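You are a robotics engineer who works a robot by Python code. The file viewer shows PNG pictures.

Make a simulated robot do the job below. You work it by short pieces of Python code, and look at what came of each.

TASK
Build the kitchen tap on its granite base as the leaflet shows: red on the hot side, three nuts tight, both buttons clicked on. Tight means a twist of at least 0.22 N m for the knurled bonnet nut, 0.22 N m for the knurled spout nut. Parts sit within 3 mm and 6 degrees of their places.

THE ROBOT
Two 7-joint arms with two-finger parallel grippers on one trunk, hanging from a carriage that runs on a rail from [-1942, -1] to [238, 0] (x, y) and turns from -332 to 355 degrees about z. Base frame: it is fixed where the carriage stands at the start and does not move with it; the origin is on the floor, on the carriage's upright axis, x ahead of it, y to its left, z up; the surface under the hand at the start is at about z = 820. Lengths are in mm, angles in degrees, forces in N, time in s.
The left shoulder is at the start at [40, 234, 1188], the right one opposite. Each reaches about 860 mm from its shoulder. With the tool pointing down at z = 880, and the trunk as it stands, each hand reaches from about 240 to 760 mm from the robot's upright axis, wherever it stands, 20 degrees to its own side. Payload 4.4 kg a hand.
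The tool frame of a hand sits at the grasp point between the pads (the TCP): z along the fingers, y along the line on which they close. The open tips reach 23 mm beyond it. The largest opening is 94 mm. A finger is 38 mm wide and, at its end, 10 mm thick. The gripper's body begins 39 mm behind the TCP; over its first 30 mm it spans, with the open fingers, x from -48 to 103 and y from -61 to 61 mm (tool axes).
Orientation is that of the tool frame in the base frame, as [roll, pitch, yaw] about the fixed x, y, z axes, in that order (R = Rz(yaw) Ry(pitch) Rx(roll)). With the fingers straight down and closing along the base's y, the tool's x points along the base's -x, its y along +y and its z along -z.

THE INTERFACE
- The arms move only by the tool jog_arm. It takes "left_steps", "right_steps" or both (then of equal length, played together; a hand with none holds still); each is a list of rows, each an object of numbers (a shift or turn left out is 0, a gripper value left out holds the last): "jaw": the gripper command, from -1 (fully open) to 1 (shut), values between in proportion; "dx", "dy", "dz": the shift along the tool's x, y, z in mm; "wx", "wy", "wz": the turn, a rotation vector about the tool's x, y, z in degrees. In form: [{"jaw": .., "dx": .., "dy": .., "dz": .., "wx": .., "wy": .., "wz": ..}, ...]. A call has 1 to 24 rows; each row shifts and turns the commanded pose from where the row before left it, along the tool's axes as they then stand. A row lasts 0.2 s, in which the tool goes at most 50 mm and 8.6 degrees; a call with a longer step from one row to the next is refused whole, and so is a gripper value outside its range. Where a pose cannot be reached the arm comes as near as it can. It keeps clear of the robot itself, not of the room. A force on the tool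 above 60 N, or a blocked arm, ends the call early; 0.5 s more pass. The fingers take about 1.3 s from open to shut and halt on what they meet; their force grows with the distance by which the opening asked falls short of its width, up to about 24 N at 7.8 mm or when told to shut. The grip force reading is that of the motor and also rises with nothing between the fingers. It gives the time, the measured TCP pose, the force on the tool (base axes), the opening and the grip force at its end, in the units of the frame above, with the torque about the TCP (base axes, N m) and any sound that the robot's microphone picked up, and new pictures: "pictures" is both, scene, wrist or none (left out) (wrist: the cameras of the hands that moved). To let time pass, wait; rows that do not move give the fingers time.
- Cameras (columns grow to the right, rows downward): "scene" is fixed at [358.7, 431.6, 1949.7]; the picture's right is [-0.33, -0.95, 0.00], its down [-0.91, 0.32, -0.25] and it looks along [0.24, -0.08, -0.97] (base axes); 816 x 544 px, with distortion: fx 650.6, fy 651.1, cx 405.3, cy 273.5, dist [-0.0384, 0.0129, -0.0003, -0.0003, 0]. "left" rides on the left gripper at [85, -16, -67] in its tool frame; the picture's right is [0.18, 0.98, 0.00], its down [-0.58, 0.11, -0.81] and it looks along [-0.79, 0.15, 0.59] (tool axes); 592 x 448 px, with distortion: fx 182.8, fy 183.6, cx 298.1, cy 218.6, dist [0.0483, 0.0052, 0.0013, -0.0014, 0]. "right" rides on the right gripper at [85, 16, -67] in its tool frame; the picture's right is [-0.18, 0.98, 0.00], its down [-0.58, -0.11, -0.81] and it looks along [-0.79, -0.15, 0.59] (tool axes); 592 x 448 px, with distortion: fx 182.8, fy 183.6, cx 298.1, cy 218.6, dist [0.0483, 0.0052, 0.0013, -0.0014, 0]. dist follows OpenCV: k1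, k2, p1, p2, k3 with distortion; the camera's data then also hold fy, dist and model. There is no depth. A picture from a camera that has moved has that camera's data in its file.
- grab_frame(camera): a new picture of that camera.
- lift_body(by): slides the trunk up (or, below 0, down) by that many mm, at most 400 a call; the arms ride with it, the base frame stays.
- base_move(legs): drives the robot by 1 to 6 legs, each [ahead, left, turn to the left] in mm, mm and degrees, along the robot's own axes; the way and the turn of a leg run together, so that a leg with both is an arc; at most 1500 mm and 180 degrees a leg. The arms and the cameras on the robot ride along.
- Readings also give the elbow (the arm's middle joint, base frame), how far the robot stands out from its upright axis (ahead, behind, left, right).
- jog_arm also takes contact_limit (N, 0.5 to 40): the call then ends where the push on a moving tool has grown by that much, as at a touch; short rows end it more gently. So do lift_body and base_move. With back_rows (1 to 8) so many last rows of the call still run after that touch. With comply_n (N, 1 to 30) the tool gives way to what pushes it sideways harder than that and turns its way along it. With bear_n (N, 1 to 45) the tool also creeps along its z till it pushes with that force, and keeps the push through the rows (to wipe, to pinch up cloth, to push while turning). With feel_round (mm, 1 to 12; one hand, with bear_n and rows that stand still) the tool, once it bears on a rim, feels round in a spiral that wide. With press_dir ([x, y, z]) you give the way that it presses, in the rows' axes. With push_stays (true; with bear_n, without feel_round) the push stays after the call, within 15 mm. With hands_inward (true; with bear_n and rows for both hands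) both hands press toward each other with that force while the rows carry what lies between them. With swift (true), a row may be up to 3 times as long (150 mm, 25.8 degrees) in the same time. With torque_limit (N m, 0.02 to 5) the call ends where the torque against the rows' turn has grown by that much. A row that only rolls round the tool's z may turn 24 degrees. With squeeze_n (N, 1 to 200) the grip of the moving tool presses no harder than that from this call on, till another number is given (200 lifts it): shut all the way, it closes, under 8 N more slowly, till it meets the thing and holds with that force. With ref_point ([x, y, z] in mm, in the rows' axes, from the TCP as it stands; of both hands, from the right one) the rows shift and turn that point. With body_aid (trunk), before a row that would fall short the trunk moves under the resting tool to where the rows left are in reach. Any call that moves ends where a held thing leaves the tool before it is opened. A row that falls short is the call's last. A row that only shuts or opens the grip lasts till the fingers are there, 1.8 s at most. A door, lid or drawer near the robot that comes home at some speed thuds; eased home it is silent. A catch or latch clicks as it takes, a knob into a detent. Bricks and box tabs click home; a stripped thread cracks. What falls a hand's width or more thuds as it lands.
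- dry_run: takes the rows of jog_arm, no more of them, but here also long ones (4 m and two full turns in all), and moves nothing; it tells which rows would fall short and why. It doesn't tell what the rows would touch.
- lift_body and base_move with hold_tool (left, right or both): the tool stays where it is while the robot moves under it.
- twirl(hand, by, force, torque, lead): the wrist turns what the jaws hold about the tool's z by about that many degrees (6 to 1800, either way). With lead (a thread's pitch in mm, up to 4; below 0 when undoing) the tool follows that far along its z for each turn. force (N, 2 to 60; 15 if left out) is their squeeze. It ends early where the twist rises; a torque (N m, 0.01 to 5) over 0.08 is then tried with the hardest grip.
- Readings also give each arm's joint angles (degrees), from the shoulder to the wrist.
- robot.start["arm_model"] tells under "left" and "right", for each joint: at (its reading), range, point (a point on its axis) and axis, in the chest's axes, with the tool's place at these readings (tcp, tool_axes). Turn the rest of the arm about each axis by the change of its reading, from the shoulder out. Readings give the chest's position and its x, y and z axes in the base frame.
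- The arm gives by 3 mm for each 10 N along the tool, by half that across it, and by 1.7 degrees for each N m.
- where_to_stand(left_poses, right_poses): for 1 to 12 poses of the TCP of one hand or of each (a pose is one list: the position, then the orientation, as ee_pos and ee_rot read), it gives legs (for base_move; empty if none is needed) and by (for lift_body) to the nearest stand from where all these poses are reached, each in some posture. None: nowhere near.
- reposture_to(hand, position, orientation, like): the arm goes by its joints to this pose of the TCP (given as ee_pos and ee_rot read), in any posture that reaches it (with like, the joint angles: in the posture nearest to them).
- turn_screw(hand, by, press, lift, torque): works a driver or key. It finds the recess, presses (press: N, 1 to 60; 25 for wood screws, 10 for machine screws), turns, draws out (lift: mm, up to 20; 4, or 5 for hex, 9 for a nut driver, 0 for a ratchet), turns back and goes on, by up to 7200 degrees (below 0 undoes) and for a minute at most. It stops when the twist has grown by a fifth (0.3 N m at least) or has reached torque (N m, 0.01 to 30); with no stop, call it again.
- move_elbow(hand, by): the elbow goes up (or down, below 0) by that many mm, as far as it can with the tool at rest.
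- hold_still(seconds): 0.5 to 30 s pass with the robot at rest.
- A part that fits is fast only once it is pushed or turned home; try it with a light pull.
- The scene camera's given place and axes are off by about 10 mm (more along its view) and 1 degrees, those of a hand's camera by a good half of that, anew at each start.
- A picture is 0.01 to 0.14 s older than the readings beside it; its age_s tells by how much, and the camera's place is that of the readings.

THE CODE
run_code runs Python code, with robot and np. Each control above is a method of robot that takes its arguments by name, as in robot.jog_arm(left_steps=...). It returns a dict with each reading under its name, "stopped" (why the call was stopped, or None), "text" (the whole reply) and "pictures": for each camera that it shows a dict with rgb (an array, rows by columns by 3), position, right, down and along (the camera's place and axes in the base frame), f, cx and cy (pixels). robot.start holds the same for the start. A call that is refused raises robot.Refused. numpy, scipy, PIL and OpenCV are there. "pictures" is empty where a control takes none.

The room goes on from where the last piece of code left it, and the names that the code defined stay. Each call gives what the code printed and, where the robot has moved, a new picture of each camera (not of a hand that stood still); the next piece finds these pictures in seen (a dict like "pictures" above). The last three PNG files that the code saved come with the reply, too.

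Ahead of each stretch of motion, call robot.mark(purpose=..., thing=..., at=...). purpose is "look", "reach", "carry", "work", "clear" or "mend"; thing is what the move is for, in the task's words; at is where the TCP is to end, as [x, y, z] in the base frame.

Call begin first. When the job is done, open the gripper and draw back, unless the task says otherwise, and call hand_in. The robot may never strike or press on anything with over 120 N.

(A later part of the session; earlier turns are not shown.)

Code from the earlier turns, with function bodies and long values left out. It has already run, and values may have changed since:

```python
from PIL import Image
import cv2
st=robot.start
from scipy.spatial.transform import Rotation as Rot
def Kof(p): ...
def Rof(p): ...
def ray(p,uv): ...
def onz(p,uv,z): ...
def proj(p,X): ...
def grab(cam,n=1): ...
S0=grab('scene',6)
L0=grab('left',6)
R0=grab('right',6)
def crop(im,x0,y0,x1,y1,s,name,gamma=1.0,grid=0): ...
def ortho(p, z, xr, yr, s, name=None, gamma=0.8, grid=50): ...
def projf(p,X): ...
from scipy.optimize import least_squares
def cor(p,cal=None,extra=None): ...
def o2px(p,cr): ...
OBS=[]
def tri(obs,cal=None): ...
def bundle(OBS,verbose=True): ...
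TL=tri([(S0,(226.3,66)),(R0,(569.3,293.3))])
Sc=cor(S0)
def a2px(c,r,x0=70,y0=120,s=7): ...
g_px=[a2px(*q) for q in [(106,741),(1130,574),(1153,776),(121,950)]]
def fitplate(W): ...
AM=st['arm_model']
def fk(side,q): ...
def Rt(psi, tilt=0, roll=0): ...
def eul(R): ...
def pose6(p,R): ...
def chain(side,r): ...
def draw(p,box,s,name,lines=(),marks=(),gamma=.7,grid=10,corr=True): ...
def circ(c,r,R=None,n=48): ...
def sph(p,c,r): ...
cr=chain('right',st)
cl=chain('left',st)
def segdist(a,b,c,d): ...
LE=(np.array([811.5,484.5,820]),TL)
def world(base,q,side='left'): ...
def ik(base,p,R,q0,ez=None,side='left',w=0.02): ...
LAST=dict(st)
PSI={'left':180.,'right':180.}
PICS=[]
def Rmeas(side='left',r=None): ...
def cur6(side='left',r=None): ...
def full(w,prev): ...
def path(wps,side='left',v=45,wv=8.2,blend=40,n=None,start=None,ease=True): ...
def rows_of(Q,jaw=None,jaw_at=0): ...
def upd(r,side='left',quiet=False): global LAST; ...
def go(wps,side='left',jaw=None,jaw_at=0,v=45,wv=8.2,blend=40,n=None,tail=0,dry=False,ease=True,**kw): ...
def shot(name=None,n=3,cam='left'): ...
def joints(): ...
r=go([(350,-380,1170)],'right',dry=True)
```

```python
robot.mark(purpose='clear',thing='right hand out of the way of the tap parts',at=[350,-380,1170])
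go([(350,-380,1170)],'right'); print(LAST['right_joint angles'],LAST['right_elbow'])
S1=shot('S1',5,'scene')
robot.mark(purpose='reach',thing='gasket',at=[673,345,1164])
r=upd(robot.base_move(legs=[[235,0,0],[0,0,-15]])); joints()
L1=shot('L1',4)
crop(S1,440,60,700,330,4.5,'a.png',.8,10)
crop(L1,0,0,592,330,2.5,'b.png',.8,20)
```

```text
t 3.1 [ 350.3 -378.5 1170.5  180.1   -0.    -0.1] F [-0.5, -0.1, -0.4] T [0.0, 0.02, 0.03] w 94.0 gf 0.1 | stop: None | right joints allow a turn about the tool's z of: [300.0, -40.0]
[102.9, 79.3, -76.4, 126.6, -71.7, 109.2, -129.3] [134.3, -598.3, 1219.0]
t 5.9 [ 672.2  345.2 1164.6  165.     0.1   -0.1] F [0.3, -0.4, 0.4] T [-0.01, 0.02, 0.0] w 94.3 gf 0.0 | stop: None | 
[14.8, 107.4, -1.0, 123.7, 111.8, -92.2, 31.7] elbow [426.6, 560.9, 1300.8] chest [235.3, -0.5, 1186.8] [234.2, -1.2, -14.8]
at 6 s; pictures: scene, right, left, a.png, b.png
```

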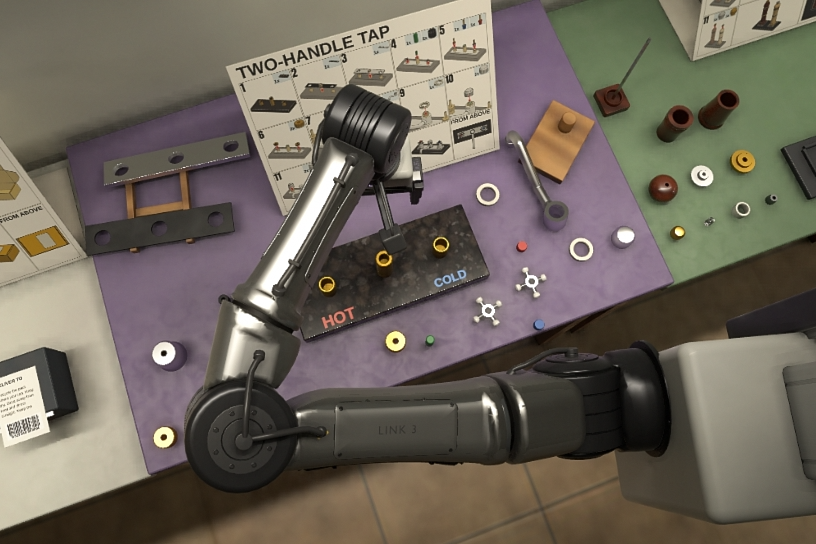

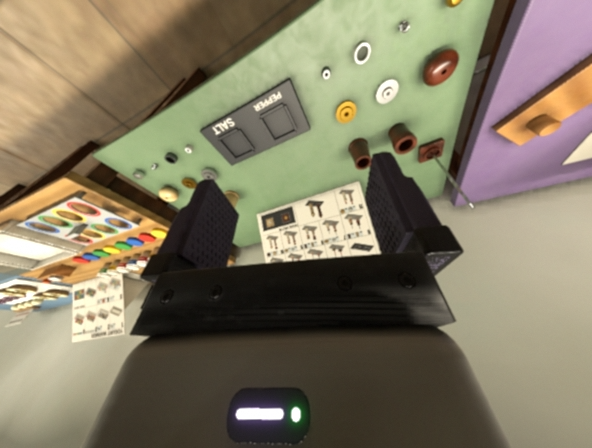

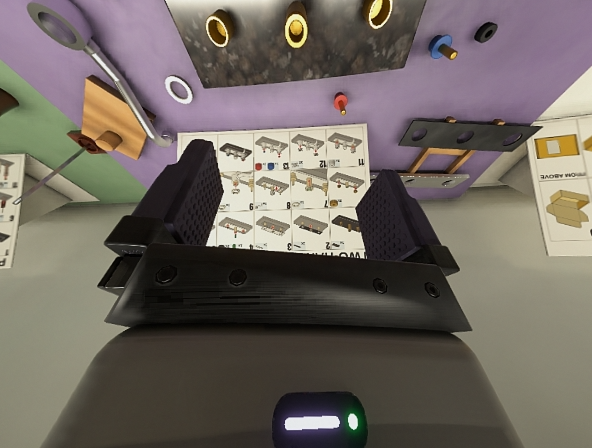

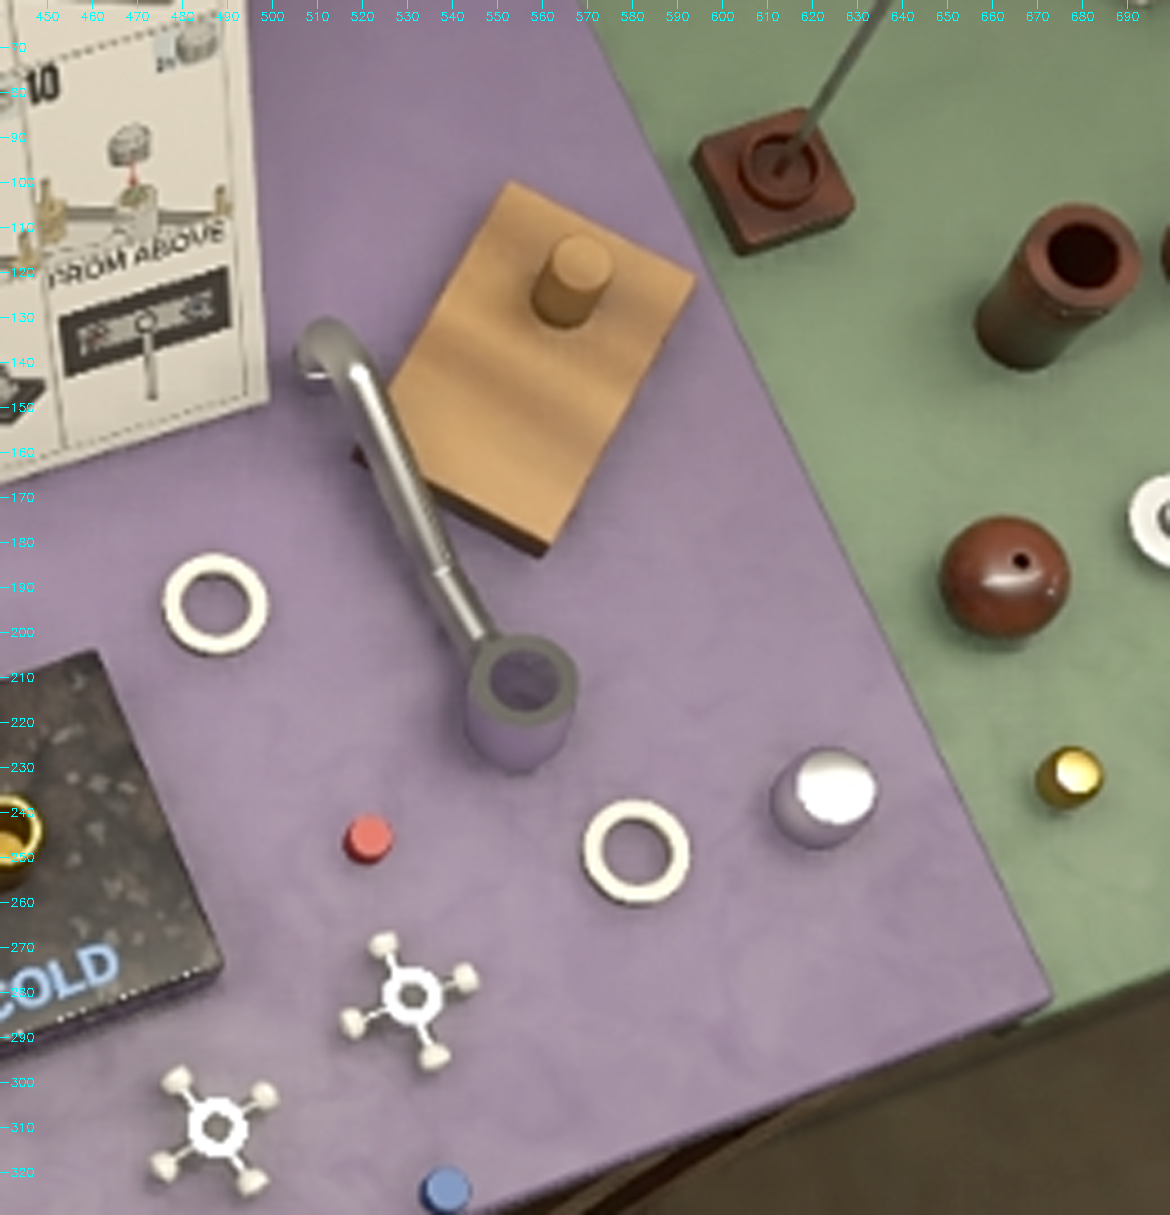

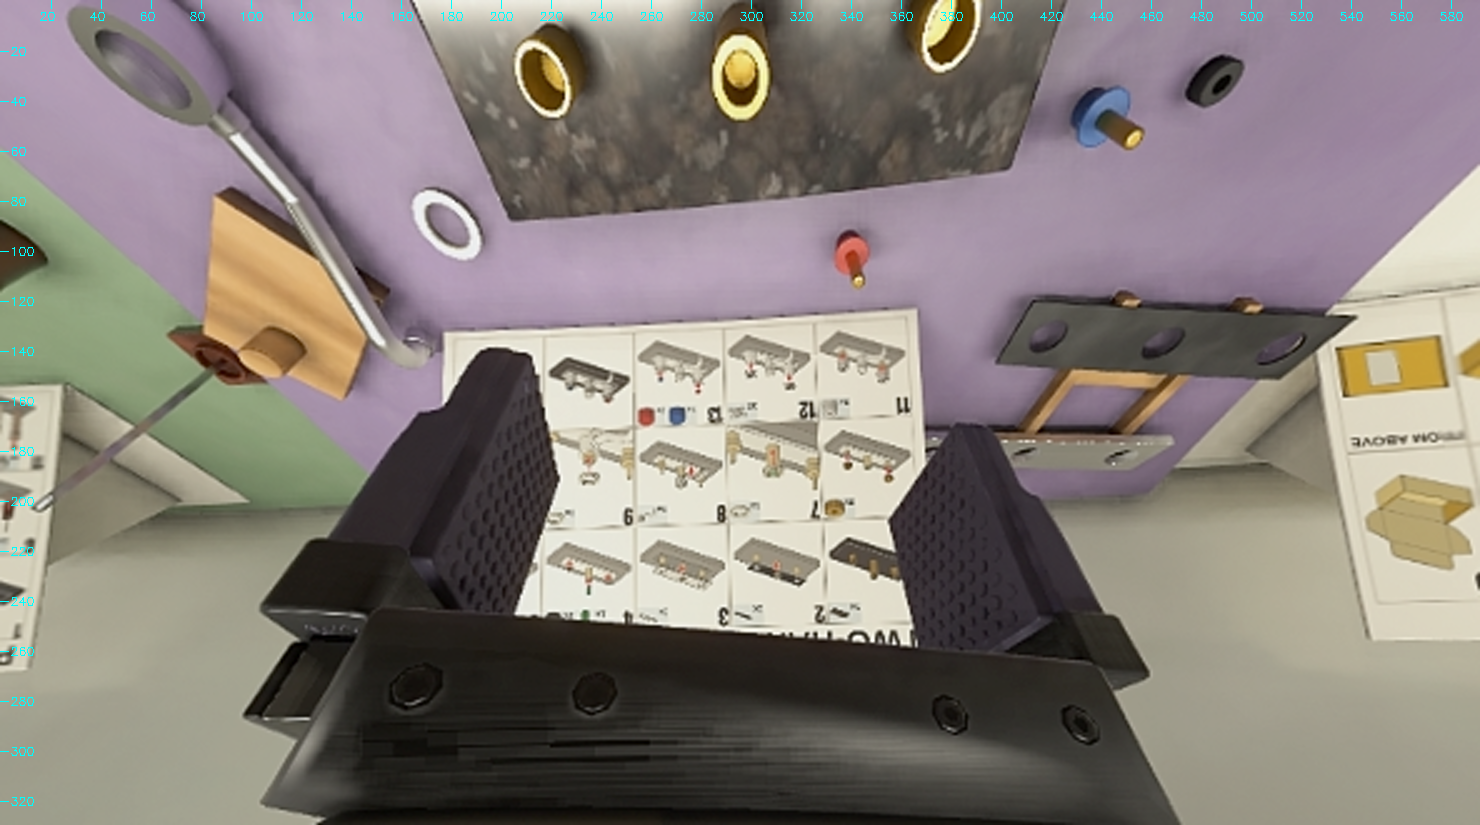

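```python
robot.mark(purpose='reach',thing='gasket',at=[844.7,620.2,851])
wps=[(835,610,985,252),(844.7,620.2,905,260.4)]
r=go(wps,jaw=76,dry=True)
if 'every row is in reach' in r['text']:
    go(wps,jaw=76); joints()
    L2=shot('L2',4); crop(L2,0,0,592,300,2.5,'a.png',.7,20)
```

```text
14 rows: every row is in reach
t 9.2 [845.3 618.9 905.2 260.4   0.5   0.2] F [-0.1, -0.7, 0.8] T [0.0, 0.01, -0.02] w 75.9 gf 0.1 | stop: None | left joints allow a turn about the tool's z of: [240.0, -110.0]
[35.4, 64.9, -15.9, 49.3, 60.9, -92.4, 65.2] elbow [538.5, 510.6, 1069.5] chest [235.2, -0.4, 1186.8] [234.1, -1.2, -14.8]
at 9 s; pictures: scene, left, a.png
```

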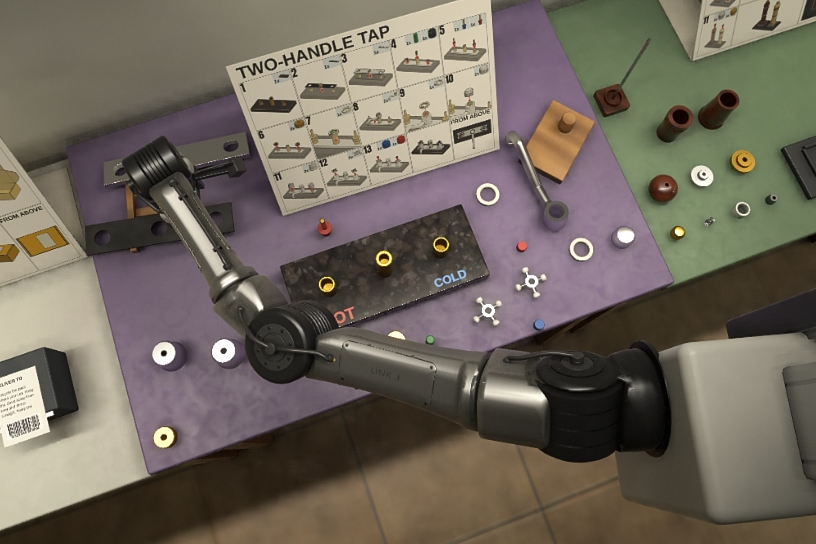

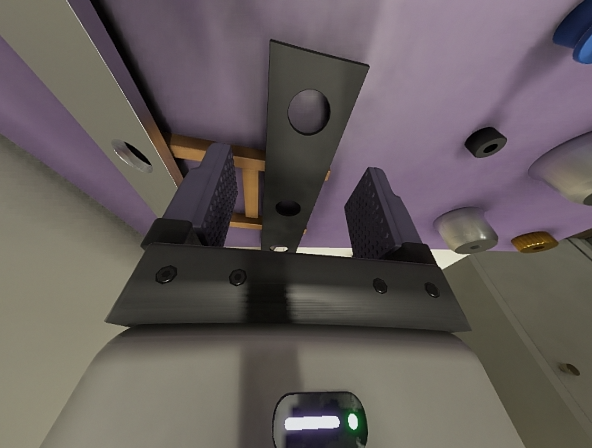

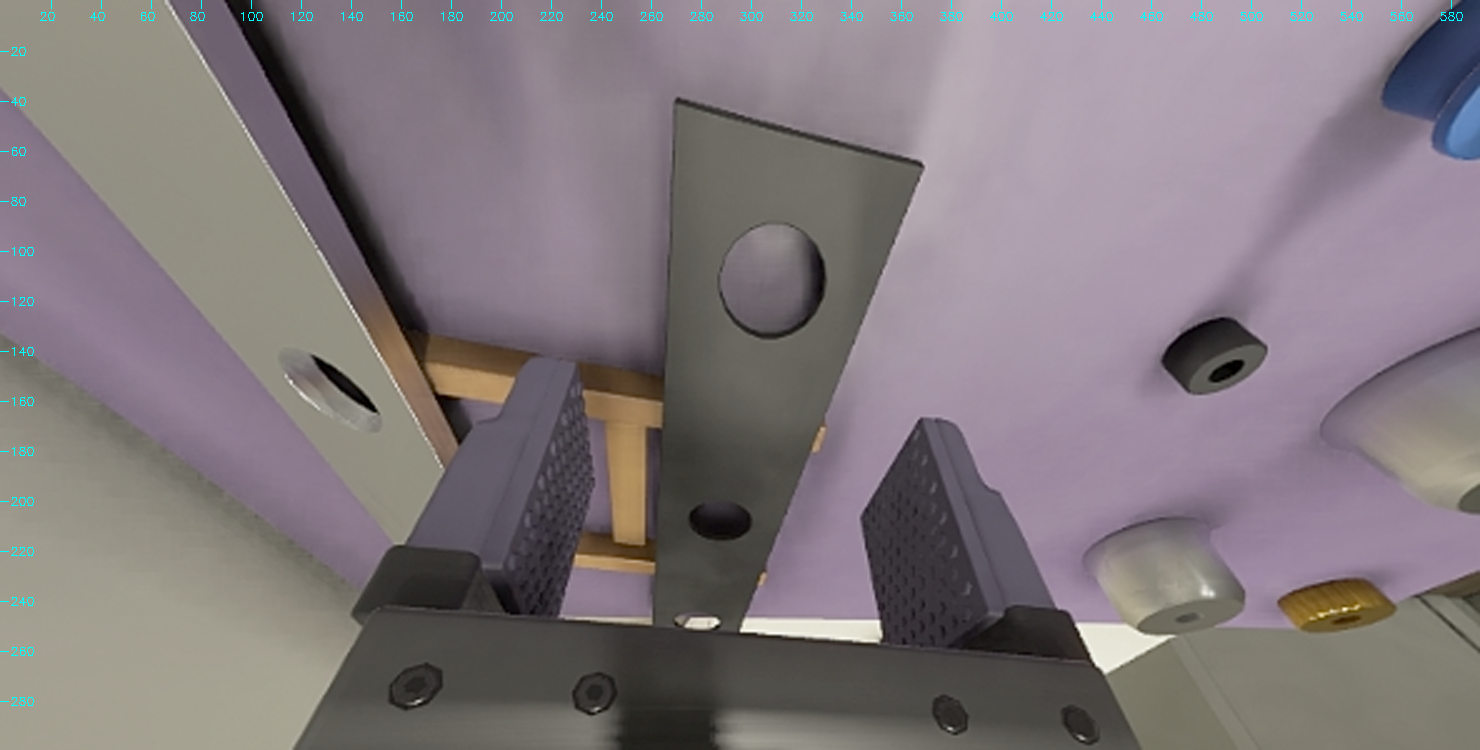

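```python
from scipy.ndimage import map_coordinates
def undist(p,uv):
    return cv2.undistortPointsIter(np.array(uv,float).reshape(-1,1,2),Kof(p),np.array(p['dist'],float),None,None,(3,60,1e-9))[:,0]
def edges(p,P3,w=2.0,thr=6,pol=0,corr=True):
    q=cor(p) if corr else p; uv=projf(q,P3); t=np.gradient(uv,axis=0); t/=np.linalg.norm(t,axis=1)[:,None]+1e-9; n=np.stack([t[:,1],-t[:,0]],1)
    if np.allclose(P3[0],P3[-1]):
        if ((uv-uv.mean(0))*n).sum()<0: n=-n
    s=np.arange(-w-.75,w+.76,.25); pts=uv[:,None]+n[:,None]*s[None,:,None]; im=p['rgb'].astype(float)
    v=np.stack([map_coordinates(im[...,c],[pts[...,1],pts[...,0]],order=3 ,mode='nearest') for c in range(3)],-1)
    g=v[:,4:]-v[:,:-4]; sm=s[2:-2]
    G=np.linalg.norm(g,axis=2)/1.732
    if pol: G=G*(np.sign(g.sum(2))==pol)
    out=[]
    H,W=im.shape[:2]
    for i in range(len(uv)):
        j=np.argmax(G[i]*np.exp(-.5*(sm/(1.3*w))**2))
        while 0<j<len(sm)-1 and max(G[i,j-1],G[i,j+1])>G[i,j]: j+= 1 if G[i,j+1]>G[i,j-1] else -1
        if j in (0,len(sm)-1) or G[i,j]<thr or not(2<uv[i,0]<W-3 and 2<uv[i,1]<H-3): continue
        a,b,c=G[i,j-1:j+2]; d=.5*(a-c)/(a-2*b+c-1e-9); out.append(uv[i]+n[i]*(sm[j]+d*.25))
    return np.array(out).reshape(-1,2)
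def backz(q,nrm,z):
    d=np.c_[nrm,np.ones(len(nrm))]@Rof(q).T; return q['position']+d*((z-q['position'][2])/d[:,2])[:,None]
def cres(q,nrm,c):
    X=backz(q,nrm,c[2]); e=X-c[:3]; e[:,2]=0; rr=np.linalg.norm(e,axis=1); u=e/rr[:,None]
    P=c[:3]+u*c[3]; tt=np.c_[-u[:,1],u[:,0],0*rr]
    R=Rof(q); A=(P-q['position'])@R; B=(P+tt*.1-q['position'])@R; a=A[:,:2]/A[:,2:]; b=B[:,:2]/B[:,2:]; t=b-a; t/=np.linalg.norm(t,axis=1)[:,None]
    return ((nrm-a)[:,0]*t[:,1]-(nrm-a)[:,1]*t[:,0])*q['f']
def arc(c,r,a0=0,a1=360,n=40):
    a=np.radians(np.linspace(a0,a1,n+1)); return np.c_[c[0]+r*np.cos(a),c[1]+r*np.sin(a),np.full(n+1,c[2])]
def fitc(p,c,free=(0,1,3),ws=(3,1.5,1.),a=(0,360),pol=0,thr=6,show=False):
    c=np.array(c,float); q=cor(p); free=list(free)
    for w in ws:
        uv=edges(p,arc(c,c[3],*a),w,thr,pol); nrm=undist(p,uv)
        def f(x):
            cc=c.copy(); cc[free]=x; return cres(q,nrm,cc)
        s=least_squares(f,c[free],loss='cauchy',f_scale=.3); c[free]=s.x
    ok=np.abs(s.fun)<.7
    if show: print('fit',c,'n',ok.sum(),'/',len(ok),'rms %.2f'%np.sqrt((s.fun[ok]**2).mean()))
    return c,uv[ok]
def cpx(c,r,s=2.5,x0=0,y0=0): return np.array([x0+(c+.5)/s-.5,y0+(r+.5)/s-.5])
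for k,v in dict(gFR=(1031,301),gBR=(997,361),gFL=(1357,317),gBL=(1281,379),gR=(1048,335),gM=(1163,341),bBR=(511,220),bBL=(1011,168),redtip=(858,281),bluetip=(1134,139),seat1=(1221,84),ring1=(447,224),cold=(544,79),mid=(740,75),lfBL=(917,310),lfBR=(443,333),dM=(1025,453)).items(): OBS.append((k,L1,cpx(*v),.6))
for k,u in zip(('gBL','gFR','gFL'),(g_px[0],g_px[2],g_px[3])): OBS.append((k,S0,np.array(u),.6))
for k,v in dict(gBR=(676,103),gFR=(923,166),gR=(772,283),gM=(720,522),seat1=(1226,369),dM=(331,391),nut1=(1346,619)).items(): OBS.append((k,L2,cpx(*v),.6))
CAL,PX=bundle(OBS)
draw(L2,(90,0,420,270),4,'a.png',[circ(PX['gR'],14.5),circ(PX['gM'],14.5),np.array([PX[k] for k in ('gBL','gBR','gFR','gFL')])])
draw(L1,(190,0,410,70),6,'b.png',[circ(PX[k],r) for k in('hot','mid','cold') for r in (14,)])
```

```text
{'scene': array([ 5.51, -5.18,  8.89, -0.07,  0.91,  0.81]), 'left': array([ 1.58,  4.63,  3.7 , -0.11, -0.29,  0.28]), 'right': array([ 3.52, -2.46, -1.9 , -0.06,  0.53,  0.35])} rms 0.26871339379056863
bBL [712.29 515.   853.7 ] [0.  0.2 0.1]
bBR [712.23 178.08 852.36] [0.4 0.5 0.2]
bFL [576.89 514.65 851.48] [0.2 0.3]
bFR [575.66 178.05 850.99] [0.1 0. ]
bell2 [601.39 645.85 864.45] [0.1 0.2]
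bluebtn [465.65 126.31 835.75] [0.2 0.1]
bluetip [697.84 564.32 884.65] [0.8 0.2 0.4]
cold [643.39 245.28 894.25] [0.3 0.1 0.1]
dM [979.24 634.84 841.07] [0.2 0.5 0.8 0.1]
dR [968.94 533.34 837.97] [0. 0.]
gBL [904.57 821.15 844.27] [0.1 0.1]
gBR [860.37 564.19 839.97] [0.5 0.3 0.2 0.7 0.1]
gFL [850.62 830.43 842.69] [0.4 0.4]
gFR [805.95 573.22 841.67] [1.1 0.4 0.3]
gM [856.07 698.98 840.85] [0.4 0.4 0.6 0.2]
gR [838.31 597.99 840.58] [0.4 0.5 0.5 0.2]
green [502.33 316.02 860.47] [0.1 0.1]
h1 [518.   202.29 842.77] [0. 0.]
h2 [540.34 111.23 842.68] [0.1 0.1]
hot [644.12 447.78 894.48] [0.  0.1]
lfBL [807.99 483.99 829.17] [0.  1.  0.3 0.9]
lfBR [798.54  63.16 827.89] [0.4 0.5 0.2]
mid [643.4  346.23 928.15] [0.5 0.4 0.3 0.4]
nut1 [502.67 784.41 838.57] [0.3 0.7 0.1]
nut2 [523.29 370.29 838.97] [0.2 0.3]
peg [795.64 -63.92 874.97] [0.4 0.2 0.7]
redbtn [606.83  99.71 834.78] [0.2 0.1 0.1]
redtip [754.46 419.8  886.41] [0.2 0.2 0.1 0.3]
ring1 [720.23 119.55 830.48] [0.4 0.2 0.5]
ring2 [566.2    0.67 830.02] [0.3 0.2 0.2]
seat1 [693.82 626.33 838.03] [0.2 0.3 0.3 0.3]
seat2 [628.9  564.34 838.36] [0.1 0.2]
spout [638.39  26.6  863.49] [0.6 0.1 0.5]
tFL [454.09 826.47 825.96] [0.6 0.7]
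wood [851.06 -65.82 841.61] [0.2 0.3 0.2]
at 9 s; pictures: a.png, b.png
```

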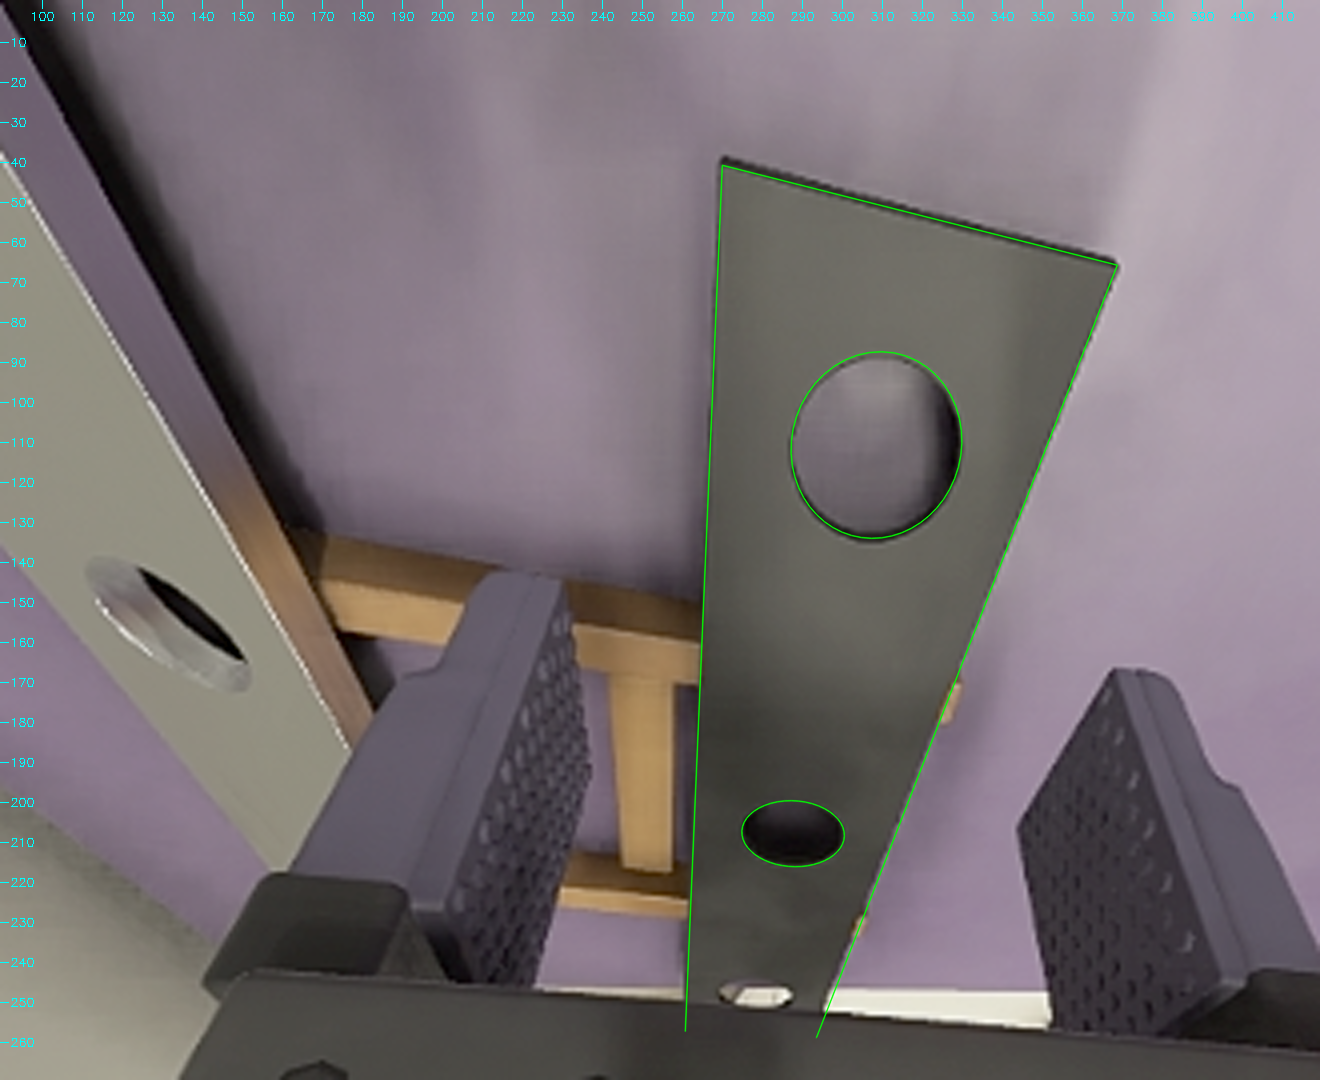

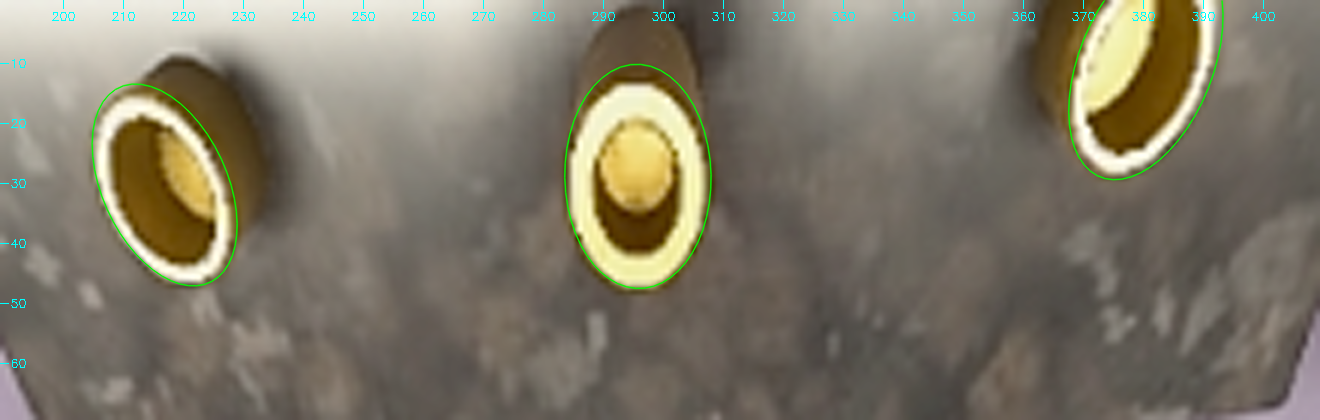

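```python
def tool2base(p,X):
    r=p['r']; return np.array(X,float)@Rmeas('left',r).T+np.array(r['left_ee_pos'])
L0['r']=st
for p in (L0,L1,L2):
    R=Rmeas('left',p['r']); print(R.T@(p['position']-np.array(p['r']['left_ee_pos'])), (R.T@Rof(p)).T.round(4).tolist())
def fingers(p):
    w=p['r']['left_grip_width']/2; out=[]
    for s in (1,-1):
        out.append(tool2base(p,[[19,s*w,-30],[19,s*w,23],[-19,s*w,23],[-19,s*w,-30]])); out.append(tool2base(p,[[19,s*w,23],[19,s*(w+10),23],[19,s*(w+10),10]]))
    return out
a=draw(L2,(160,130,420,280),5.5,'a.png',fingers(L2),gamma=.55)
b=draw(L2,(160,130,420,280),5.5,'b.png',fingers(L2),gamma=.55,corr=False)
```

```text
[ 84.09 -14.83 -67.58] [[0.1875, 0.9823, 0.0013], [-0.5784, 0.1115, -0.8081], [-0.7939, 0.1508, 0.589]]
[ 83.97 -16.14 -66.58] [[0.1849, 0.9827, 0.0017], [-0.579, 0.1104, -0.8078], [-0.794, 0.1484, 0.5895]]
[ 84.5  -16.76 -66.31] [[0.1841, 0.9829, 0.0006], [-0.58, 0.1091, -0.8073], [-0.7935, 0.1483, 0.5902]]
at 9 s; pictures: a.png, b.png
```

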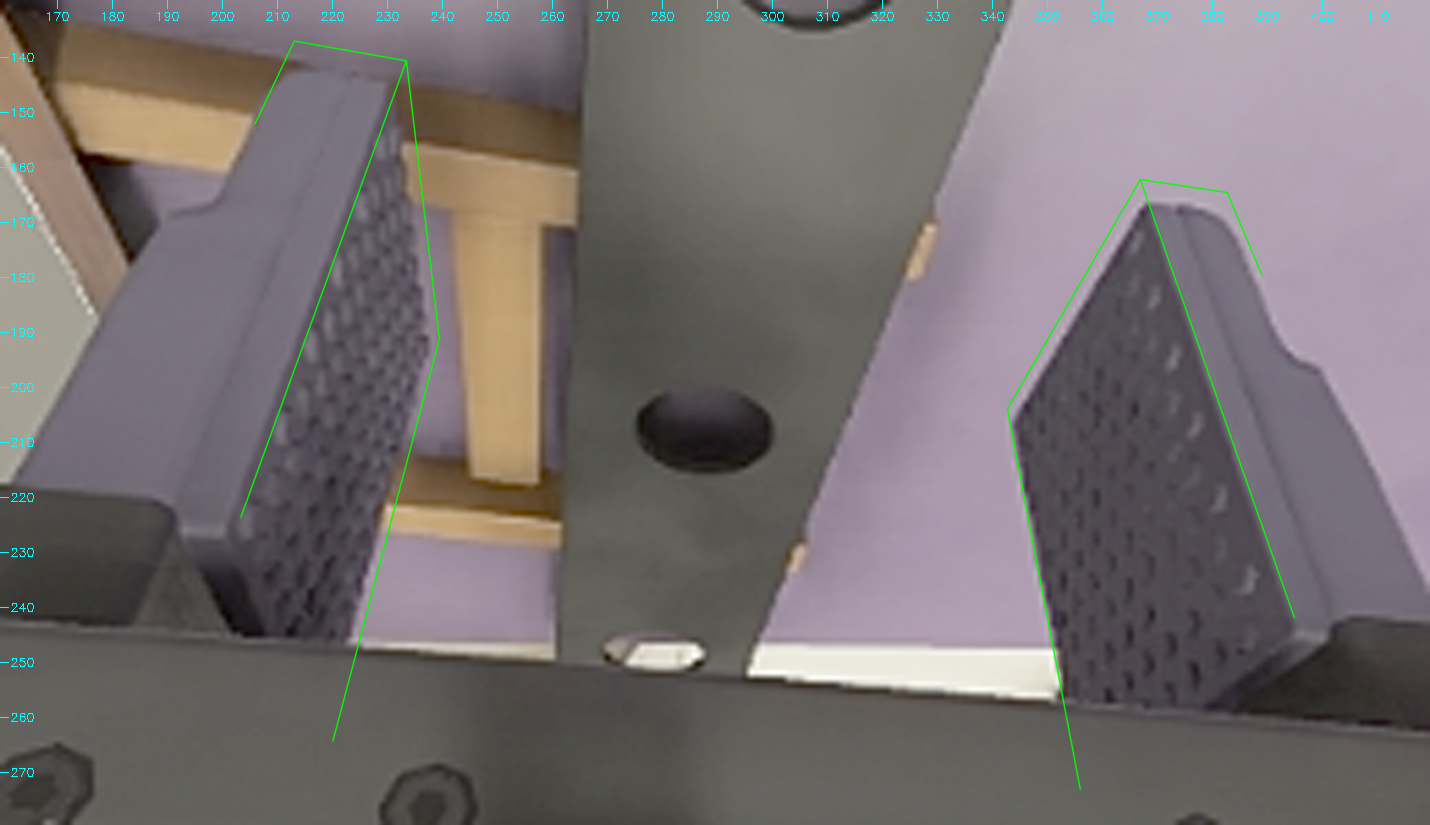

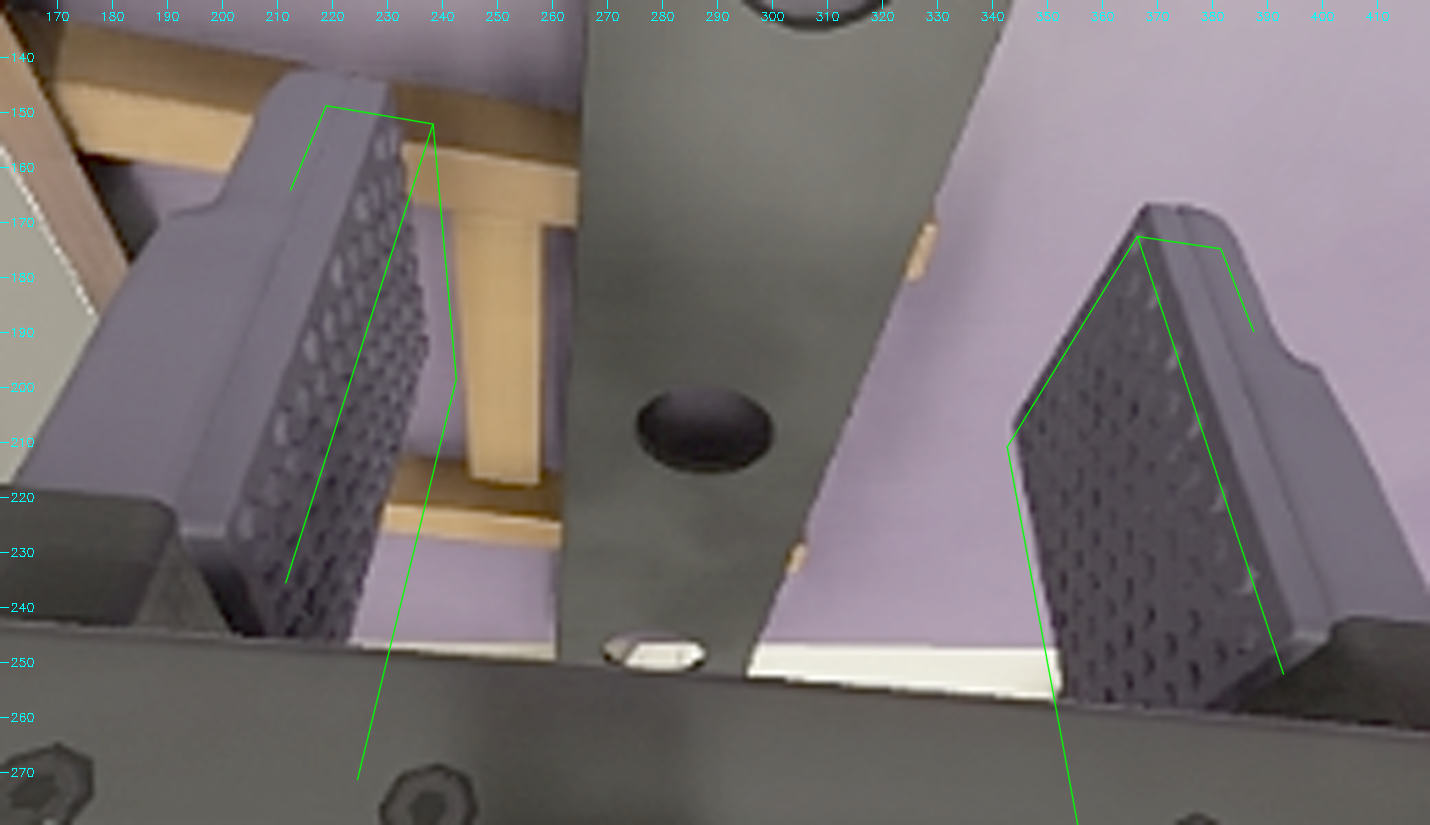

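```python
print(LAST['left_ee_pos'],LAST['left_ee_rot'])
for i in range(3):
    r=robot.grab_frame(camera='left'); p=r['pictures']['left']; print({k:v for k,v in r.items() if k not in('pictures',)},p['position'],np.array(p['along']).round(4).tolist())
print(seen['left']['position'],L2['position'])
print(chain('left',LAST)[-1])
```

```text
[845.3, 618.9, 905.2] [-179.8, -0.5, -99.6]
{'stopped': None, 'text': 'taken', 'taken': ''} [847.6 533.4 972.3] [-0.0127, 0.8017, -0.5976]
{'stopped': None, 'text': 'taken', 'taken': ''} [847.6 533.4 972.3] [-0.0127, 0.8017, -0.5976]
{'stopped': None, 'text': 'taken', 'taken': ''} [847.6 533.4 972.3] [-0.0127, 0.8017, -0.5976]
[847.6 533.4 972.3] [847.6 533.4 972.3]
[846.42 618.52 905.21]
at 9 s; pictures: none, as the robot has not moved
```

```python
Mt=np.array([84.5,-16,-66.9]); MR=Rof(dict(right=[.185,.9827,0],down=[-.5803,.1092,-.8070],along=[-.7931,.1493,.5905]))
def toolpose(p):
    R=Rof(p)@MR.T; return np.array(p['position'])-R@Mt,R
def tool2base(p,X):
    t,R=toolpose(p); return np.array(X,float)@R.T+t
def astool(p):
    q=dict(p); q['position']=Mt.copy(); q['right'],q['down'],q['along']=MR.T; return q
def seg(a,b,n=20): return np.linspace(np.array(a,float),np.array(b,float),n)
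def lres(q,nrm,a,b):
    R=Rof(q); A=(np.array(a,float)-q['position'])@R; B=(np.array(b,float)-q['position'])@R; l=np.cross(A,B); l/=np.linalg.norm(l[:2])
    return (np.c_[nrm,np.ones(len(nrm))]@l)*q['f']
def flines(w,g=(0,0,0)):
    # g: pad gap extra, half width extra, tip extra
    out={}
    for s in (1,-1):
        y=s*(w/2+g[0]); X=19+g[1]; Z=23+g[2]
        out[s,'tip']=([15,y,Z],[-15,y,Z]); out[s,'far']=([-X,y,18],[-X,y,-12]); out[s,'near']=([X,y,18],[X,y,-25])
    return out
FOBS=[]
def addfingers(p,keys=None,w0=4.):
    q=astool(p); w=p['r']['left_grip_width']; out=[]
    for k,(a,b) in flines(w).items():
        if keys and k not in keys: continue
        uv=edges(q,seg(a,b,16),w0,5)
        if len(uv)<8: continue
        n=undist(p,uv); vx,vy,x0,y0=cv2.fitLine((n*183).astype(np.float32),cv2.DIST_HUBER,.3,.01,.01).ravel(); d=(n[:,0]*183-x0)*vy-(n[:,1]*183-y0)*vx
        ok=np.abs(d)<.6
        if ok.sum()>=8: FOBS.append((w,k,n[ok])); out.append(uv[ok])
    return out
def showpts(p,uvs,box,s,name,lines=(),gamma=.6):
    c=draw(p,box,s,None,lines,gamma=gamma)
    for uv in uvs:
        for u in uv: cv2.circle(c,tuple(int(v) for v in np.round(((u-[box[0]-.5,box[1]-.5])*s-.5))),1,(255,0,0),-1)
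    Image.fromarray(c).save(name)
u1=addfingers(L1); u2=addfingers(L2); u0=addfingers(L0)
showpts(L2,u2,(160,130,420,280),5,'a.png'); showpts(L1,u1,(160,130,420,280),5,'b.png')
```

```text
at 9 s; pictures: a.png, b.png
```

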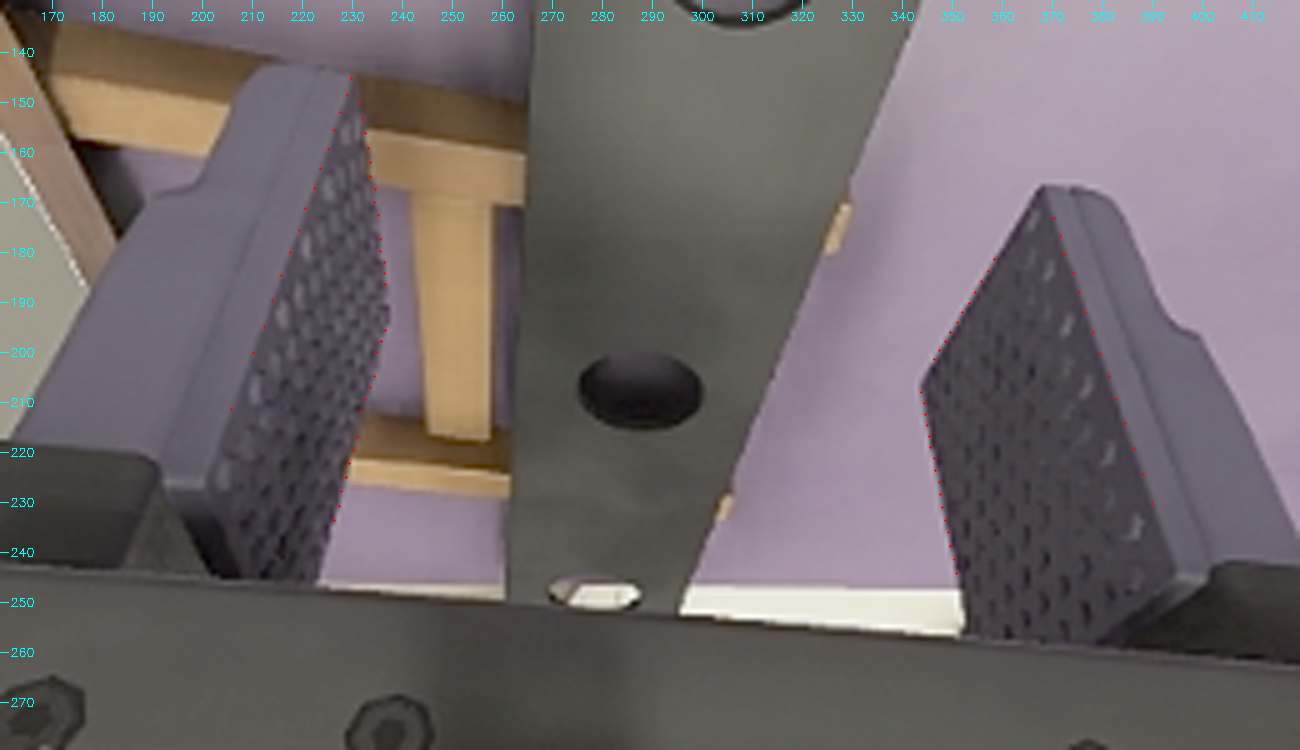

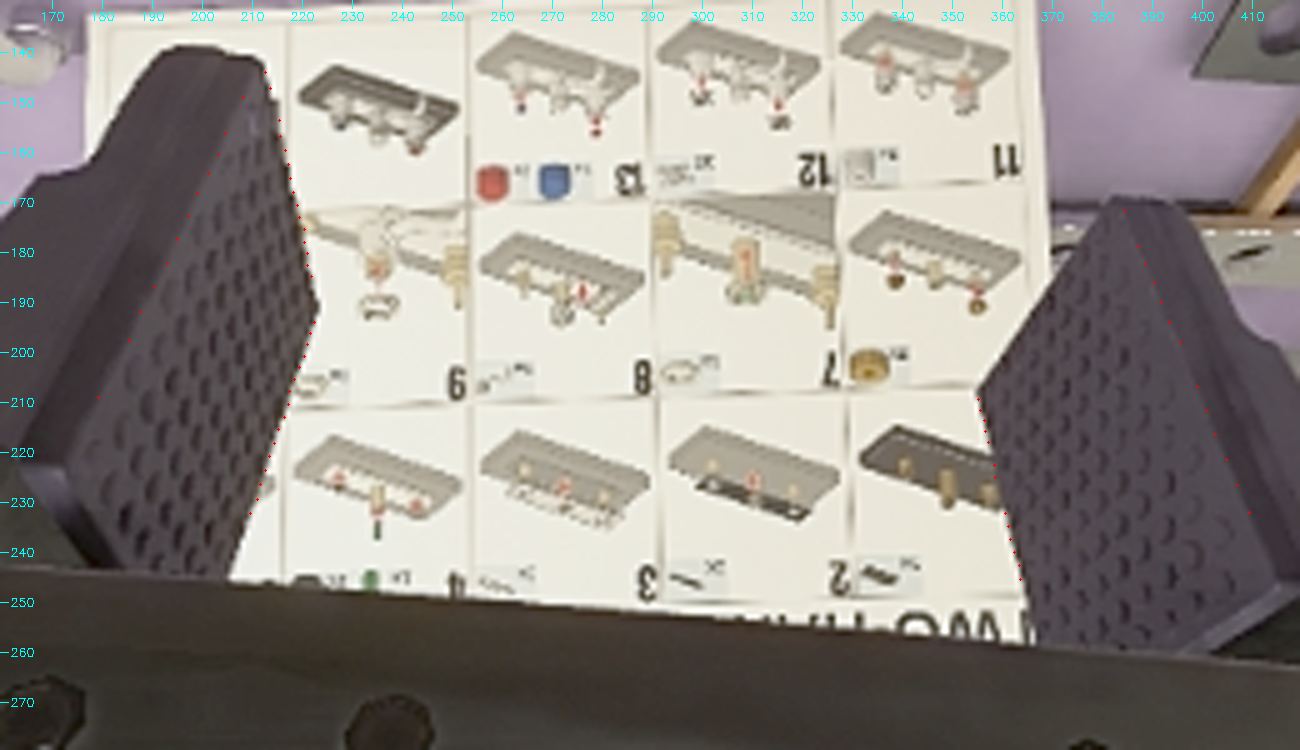

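```python
COBS=[]; CX={}
def addc(name,p,c0=None,**kw):
    c0=CX.get(name) if c0 is None else np.array(c0,float)
    c,uv=fitc(p,c0,**kw); CX.setdefault(name,c); COBS[:]=[o for o in COBS if not(o[0]==name and o[1] is p)]; COBS.append((name,p,undist(p,uv),uv)); return uv
FG=np.zeros(3); DP={}
def cor(p,cal=None,extra=None):
    c=(cal or CAL)[p['cam']]
    if extra is not None: c=c+extra
    R=Rof(p); q=dict(p); q['position']=np.array(p['position'],float)+R@c[:3]
    R2=R@Rot.from_rotvec(np.radians(c[3:])).as_matrix(); q['right'],q['down'],q['along']=R2.T; return q
from scipy.sparse import lil_matrix
def bundle2(verbose=True,sp=.35,sr=.06,showpts=False):
    global CAL,FG
    names=sorted({o[0] for o in OBS}); cn=sorted({o[0] for o in COBS}); cams=['scene','left','right']
    pics={id(o[1]):o[1] for o in OBS+COBS}; hp=[i for i in pics if pics[i]['cam']!='scene']
    X0=[PX[n] if n in PX else tri([(o[1],o[2]) for o in OBS if o[0]==n]) for n in names]
    x0=np.concatenate([CAL[c] for c in cams]+[FG]+X0+[CX[n] for n in cn]+[DP.get(i,np.zeros(6)) for i in hp])
    a=21; b=a+3*len(names); c_=b+4*len(cn)
    sig=np.array([7,7,12,.8,.8,.8]+[3.5,3.5,3.5,.45,.45,.45]*2+[.5,.5,.6]); sps=np.tile([sp]*3+[sr]*3,len(hp))
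    grp={i:[j for j,o in enumerate(OBS) if id(o[1])==i] for i in pics}
    idx=np.array([names.index(o[0]) for o in OBS]); UV=np.array([o[2] for o in OBS]); SG=np.array([o[3] for o in OBS])
    Lt=astool(L1)
    def parts(x):
        cal={c:x[6*i:6*i+6] for i,c in enumerate(cams)}; X=x[a:b].reshape(-1,3); C=x[b:c_].reshape(-1,4); D=dict(zip(hp,x[c_:].reshape(-1,6)))
        Q={i:cor(pics[i],cal,D.get(i)) for i in pics}; r=np.zeros((len(OBS),2))
        for i,js in grp.items():
            if js: r[js]=(projf(Q[i],X[idx[js]])-UV[js])/SG[js,None]
        rc=[cres(Q[id(o[1])],o[2],C[cn.index(o[0])]) for o in COBS]; qt=cor(Lt,cal)
        rf=[lres(qt,n,*flines(w,x[18:21])[k]) for w,k,n in FOBS]
        return r,rc,rf
    def f(x):
        r,rc,rf=parts(x)
        return np.concatenate([r.ravel()]+[v/(.2*np.sqrt(max(1,len(v)/8))) for v in rc]+[v/(.5*np.sqrt(len(v)/2)) for v in rf]+[x[:21]/sig,x[c_:]/sps,(x[b:c_]-x0[b:c_])/50])
    s=least_squares(f,x0,loss='soft_l1',f_scale=2,max_nfev=12,x_scale='jac'); x=s.x
    CAL={c:x[6*i:6*i+6] for i,c in enumerate(cams)}; FG=x[18:21]; PX.update(zip(names,x[a:b].reshape(-1,3))); CX.update(zip(cn,x[b:c_].reshape(-1,4))); DP.update(zip(hp,x[c_:].reshape(-1,6)))
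    r,rc,rf=parts(x); sd=np.sqrt(np.diag(np.linalg.pinv(s.jac.T@s.jac)))
    if verbose:
        print(CAL,'sd left',sd[6:12],'FG',FG,'pts rms',np.sqrt(((r*SG[:,None])**2).mean()).round(2),'finger',np.round([v.mean() for v in rf],1))
        print({pics[i].get('name'):DP[i].round(2).tolist() for i in hp})
        for n in cn: print(n,CX[n],[(o[1].get('name'),round(float(np.sqrt((v**2).mean())),2)) for o,v in zip(COBS,rc) if o[0]==n])
        if showpts: print({n:PX[n].round(1).tolist() for n in names})
for p,n in((S0,'S0'),(L0,'L0'),(R0,'R0')): p['name']=n
OBS=[o for o in OBS if not(o[1] is L2 and o[0] in('gR','gM','dM'))]
bundle2(False)
for nm,ri in (('hot',10),('mid',8),('cold',10)):
    for p in (S0,L1,R0,L0):
        if (p is R0 and nm=='hot') or (p is L0 and nm=='cold'): continue
        print(nm,p['name'],end=' '); addc(nm+'_i',p,list(PX[nm])+[ri],show=True,ws=(1.5,1,1),pol=1)
for nm in ('gR','gM'):
    for p in (S0,L1,L2):
        print(nm,p['name'],end=' '); addc(nm,p,list(PX[nm])+[14.5],show=True,ws=(2,1.2,1))
bundle2(showpts=True)
```

```text
hot S0 fit [642.99 447.5  891.82  10.48] n 41 / 41 rms 0.10
hot L1 fit [643.23 446.73 891.82  10.74] n 29 / 29 rms 0.19
hot L0 fit [643.49 447.72 891.82   9.18] n 41 / 41 rms 0.17
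mid S0 fit [642.94 346.27 925.63   8.7 ] n 41 / 41 rms 0.16
mid L1 fit [643.64 345.38 925.63   8.78] n 41 / 41 rms 0.11
mid R0 fit [643.76 346.24 925.63   7.96] n 41 / 41 rms 0.28
mid L0 fit [645.03 345.82 925.63   8.04] n 41 / 41 rms 0.15
cold S0 fit [643.25 244.53 892.08  10.36] n 41 / 41 rms 0.10
cold L1 fit [643.44 243.79 892.08  10.52] n 41 / 41 rms 0.12
cold R0 fit [643.02 244.18 892.08  10.05] n 41 / 41 rms 0.20
gR S0 fit [838.46 598.64 839.24  14.04] n 35 / 35 rms 0.26
gR L1 fit [837.65 597.91 839.24  14.52] n 36 / 37 rms 0.14
gR L2 fit [838.83 597.7  839.24  14.35] n 40 / 41 rms 0.20
gM S0 fit [856.17 698.6  838.18  14.35] n 37 / 37 rms 0.22
gM L1 fit [855.94 698.81 838.18  14.34] n 39 / 39 rms 0.11
gM L2 fit [856.7  698.51 838.18  14.3 ] n 35 / 35 rms 0.12
{'scene': array([  3.32, -12.54,   9.25,  -0.39,   1.09,   0.79]), 'left': array([ 1.19,  1.83,  3.96, -0.4 , -0.35,  0.22]), 'right': array([-2.08, -2.06, -0.54, -0.05,  0.91,  0.53])} sd left [0.19 0.55 0.8  0.11 0.08 0.09] FG [ 0.93 -0.09 -0.06] pts rms 0.31 finger [ 0.1 -0.3 -0.   0.2 -0.3 -0.2 -0.  -0.  -0.1  0.3  0.1  0.1  0.2  0.1  0.   0.1 -0.2]
{'L0': [-0.04, -0.19, -0.08, 0.05, -0.03, 0.0], 'R0': [-0.02, -0.02, -0.01, -0.0, 0.01, 0.01], 'L1': [0.14, 0.07, 0.17, -0.03, 0.01, 0.0], 'L2': [0.02, 0.11, -0.11, -0.02, 0.01, 0.0]}
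cold_i [644.53 243.48 891.77  10.38] [('S0', 0.13), ('L1', 0.18), ('R0', 0.25)]
gM [856.66 696.78 840.4   14.23] [('S0', 0.22), ('L1', 0.12), ('L2', 0.13)]
gR [838.86 597.05 840.98  14.22] [('S0', 0.29), ('L1', 0.19), ('L2', 0.21)]
hot_i [644.68 446.58 892.17  10.49] [('S0', 0.11), ('L1', 0.25), ('L0', 0.43)]
mid_i [644.28 345.37 927.54   8.45] [('S0', 0.22), ('L1', 0.3), ('R0', 0.46), ('L0', 0.2)]
{'bBL': [712.7, 513.5, 853.0], 'bBR': [713.7, 176.2, 849.6], 'bFL': [578.0, 513.4, 849.4], 'bFR': [576.6, 175.8, 847.9], 'bell2': [602.6, 644.9, 862.3], 'bluebtn': [466.5, 123.9, 833.0], 'bluetip': [698.3, 562.9, 883.6], 'cold': [644.4, 243.8, 891.6], 'dM': [977.2, 632.7, 842.5], 'dR': [967.3, 531.3, 839.6], 'gBL': [904.5, 818.9, 843.7], 'gBR': [860.4, 562.7, 841.7], 'gFL': [851.0, 828.5, 841.6], 'gFR': [806.7, 572.2, 840.2], 'gM': [855.9, 696.8, 840.5], 'gR': [837.8, 596.4, 841.8], 'green': [503.4, 314.3, 857.7], 'h1': [518.9, 200.3, 840.4], 'h2': [541.2, 109.0, 840.6], 'hot': [645.5, 446.4, 892.5], 'lfBL': [807.4, 482.2, 830.9], 'lfBR': [799.9, 61.1, 825.8], 'mid': [644.0, 345.1, 927.0], 'nut1': [503.4, 783.5, 837.1], 'nut2': [524.2, 368.8, 836.7], 'peg': [795.8, -65.6, 875.0], 'redbtn': [608.0, 97.0, 832.2], 'redtip': [754.7, 418.5, 886.7], 'ring1': [721.9, 117.3, 827.4], 'ring2': [567.4, -2.6, 827.3], 'seat1': [694.7, 625.3, 836.3], 'seat2': [629.8, 563.0, 836.8], 'spout': [639.8, 23.6, 861.2], 'tFL': [455.0, 826.3, 823.0], 'wood': [850.6, -67.0, 842.2]}
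at 9 s; pictures: none, as the robot has not moved
```

```python
def camtcp(p):
    t,R=toolpose(p); a=Rot.from_matrix(R@np.diag([1.,-1,-1])).as_euler('ZXY',degrees=True); psi=a[0]+360*round((PSI['left']-a[0])/360); return np.array(list(t)+[psi,-a[2],a[1]])
def grip(n,**kw): return upd(robot.jog_arm(left_steps=[{'jaw':1}],squeeze_n=n,**kw))
print(camtcp(L2),cur6())
robot.mark(purpose='reach',thing='gasket',at=[842,615,857.5])
go([(842.2,615.2,885,260.1),(842.2,615.2,857.5,260.1)],jaw=68,v=18,blend=15)
grip(14)
L3=shot('L3'); print(camtcp(L3)); crop(L3,100,0,500,280,3.3,'a.png',.6,20)
```

```text
[846.16 618.8  904.64 260.35   0.47   0.23] [845.3 618.9 905.2 260.4   0.5   0.2]
t 10.4 [841.5 615.4 857.1 260.3  -0.3  -0.2] F [0.6, -0.7, -0.2] T [-0.01, 0.02, 0.01] w 68.0 gf 0.1 | stop: None | left joints allow a turn about the tool's z of: [240.0, -110.0]
t 11.7 [841.3 615.7 857.2 259.8  -0.3  -0.2] F [-0.7, 0.8, 0.9] T [-0.05, 0.0, -0.01] w 55.4 gf 14.3 | stop: None | left joints allow a turn about the tool's z of: [240.0, -110.0]
[841.46 614.5  857.29 259.76  -0.24  -0.15]
at 12 s; pictures: scene, left, a.png
```

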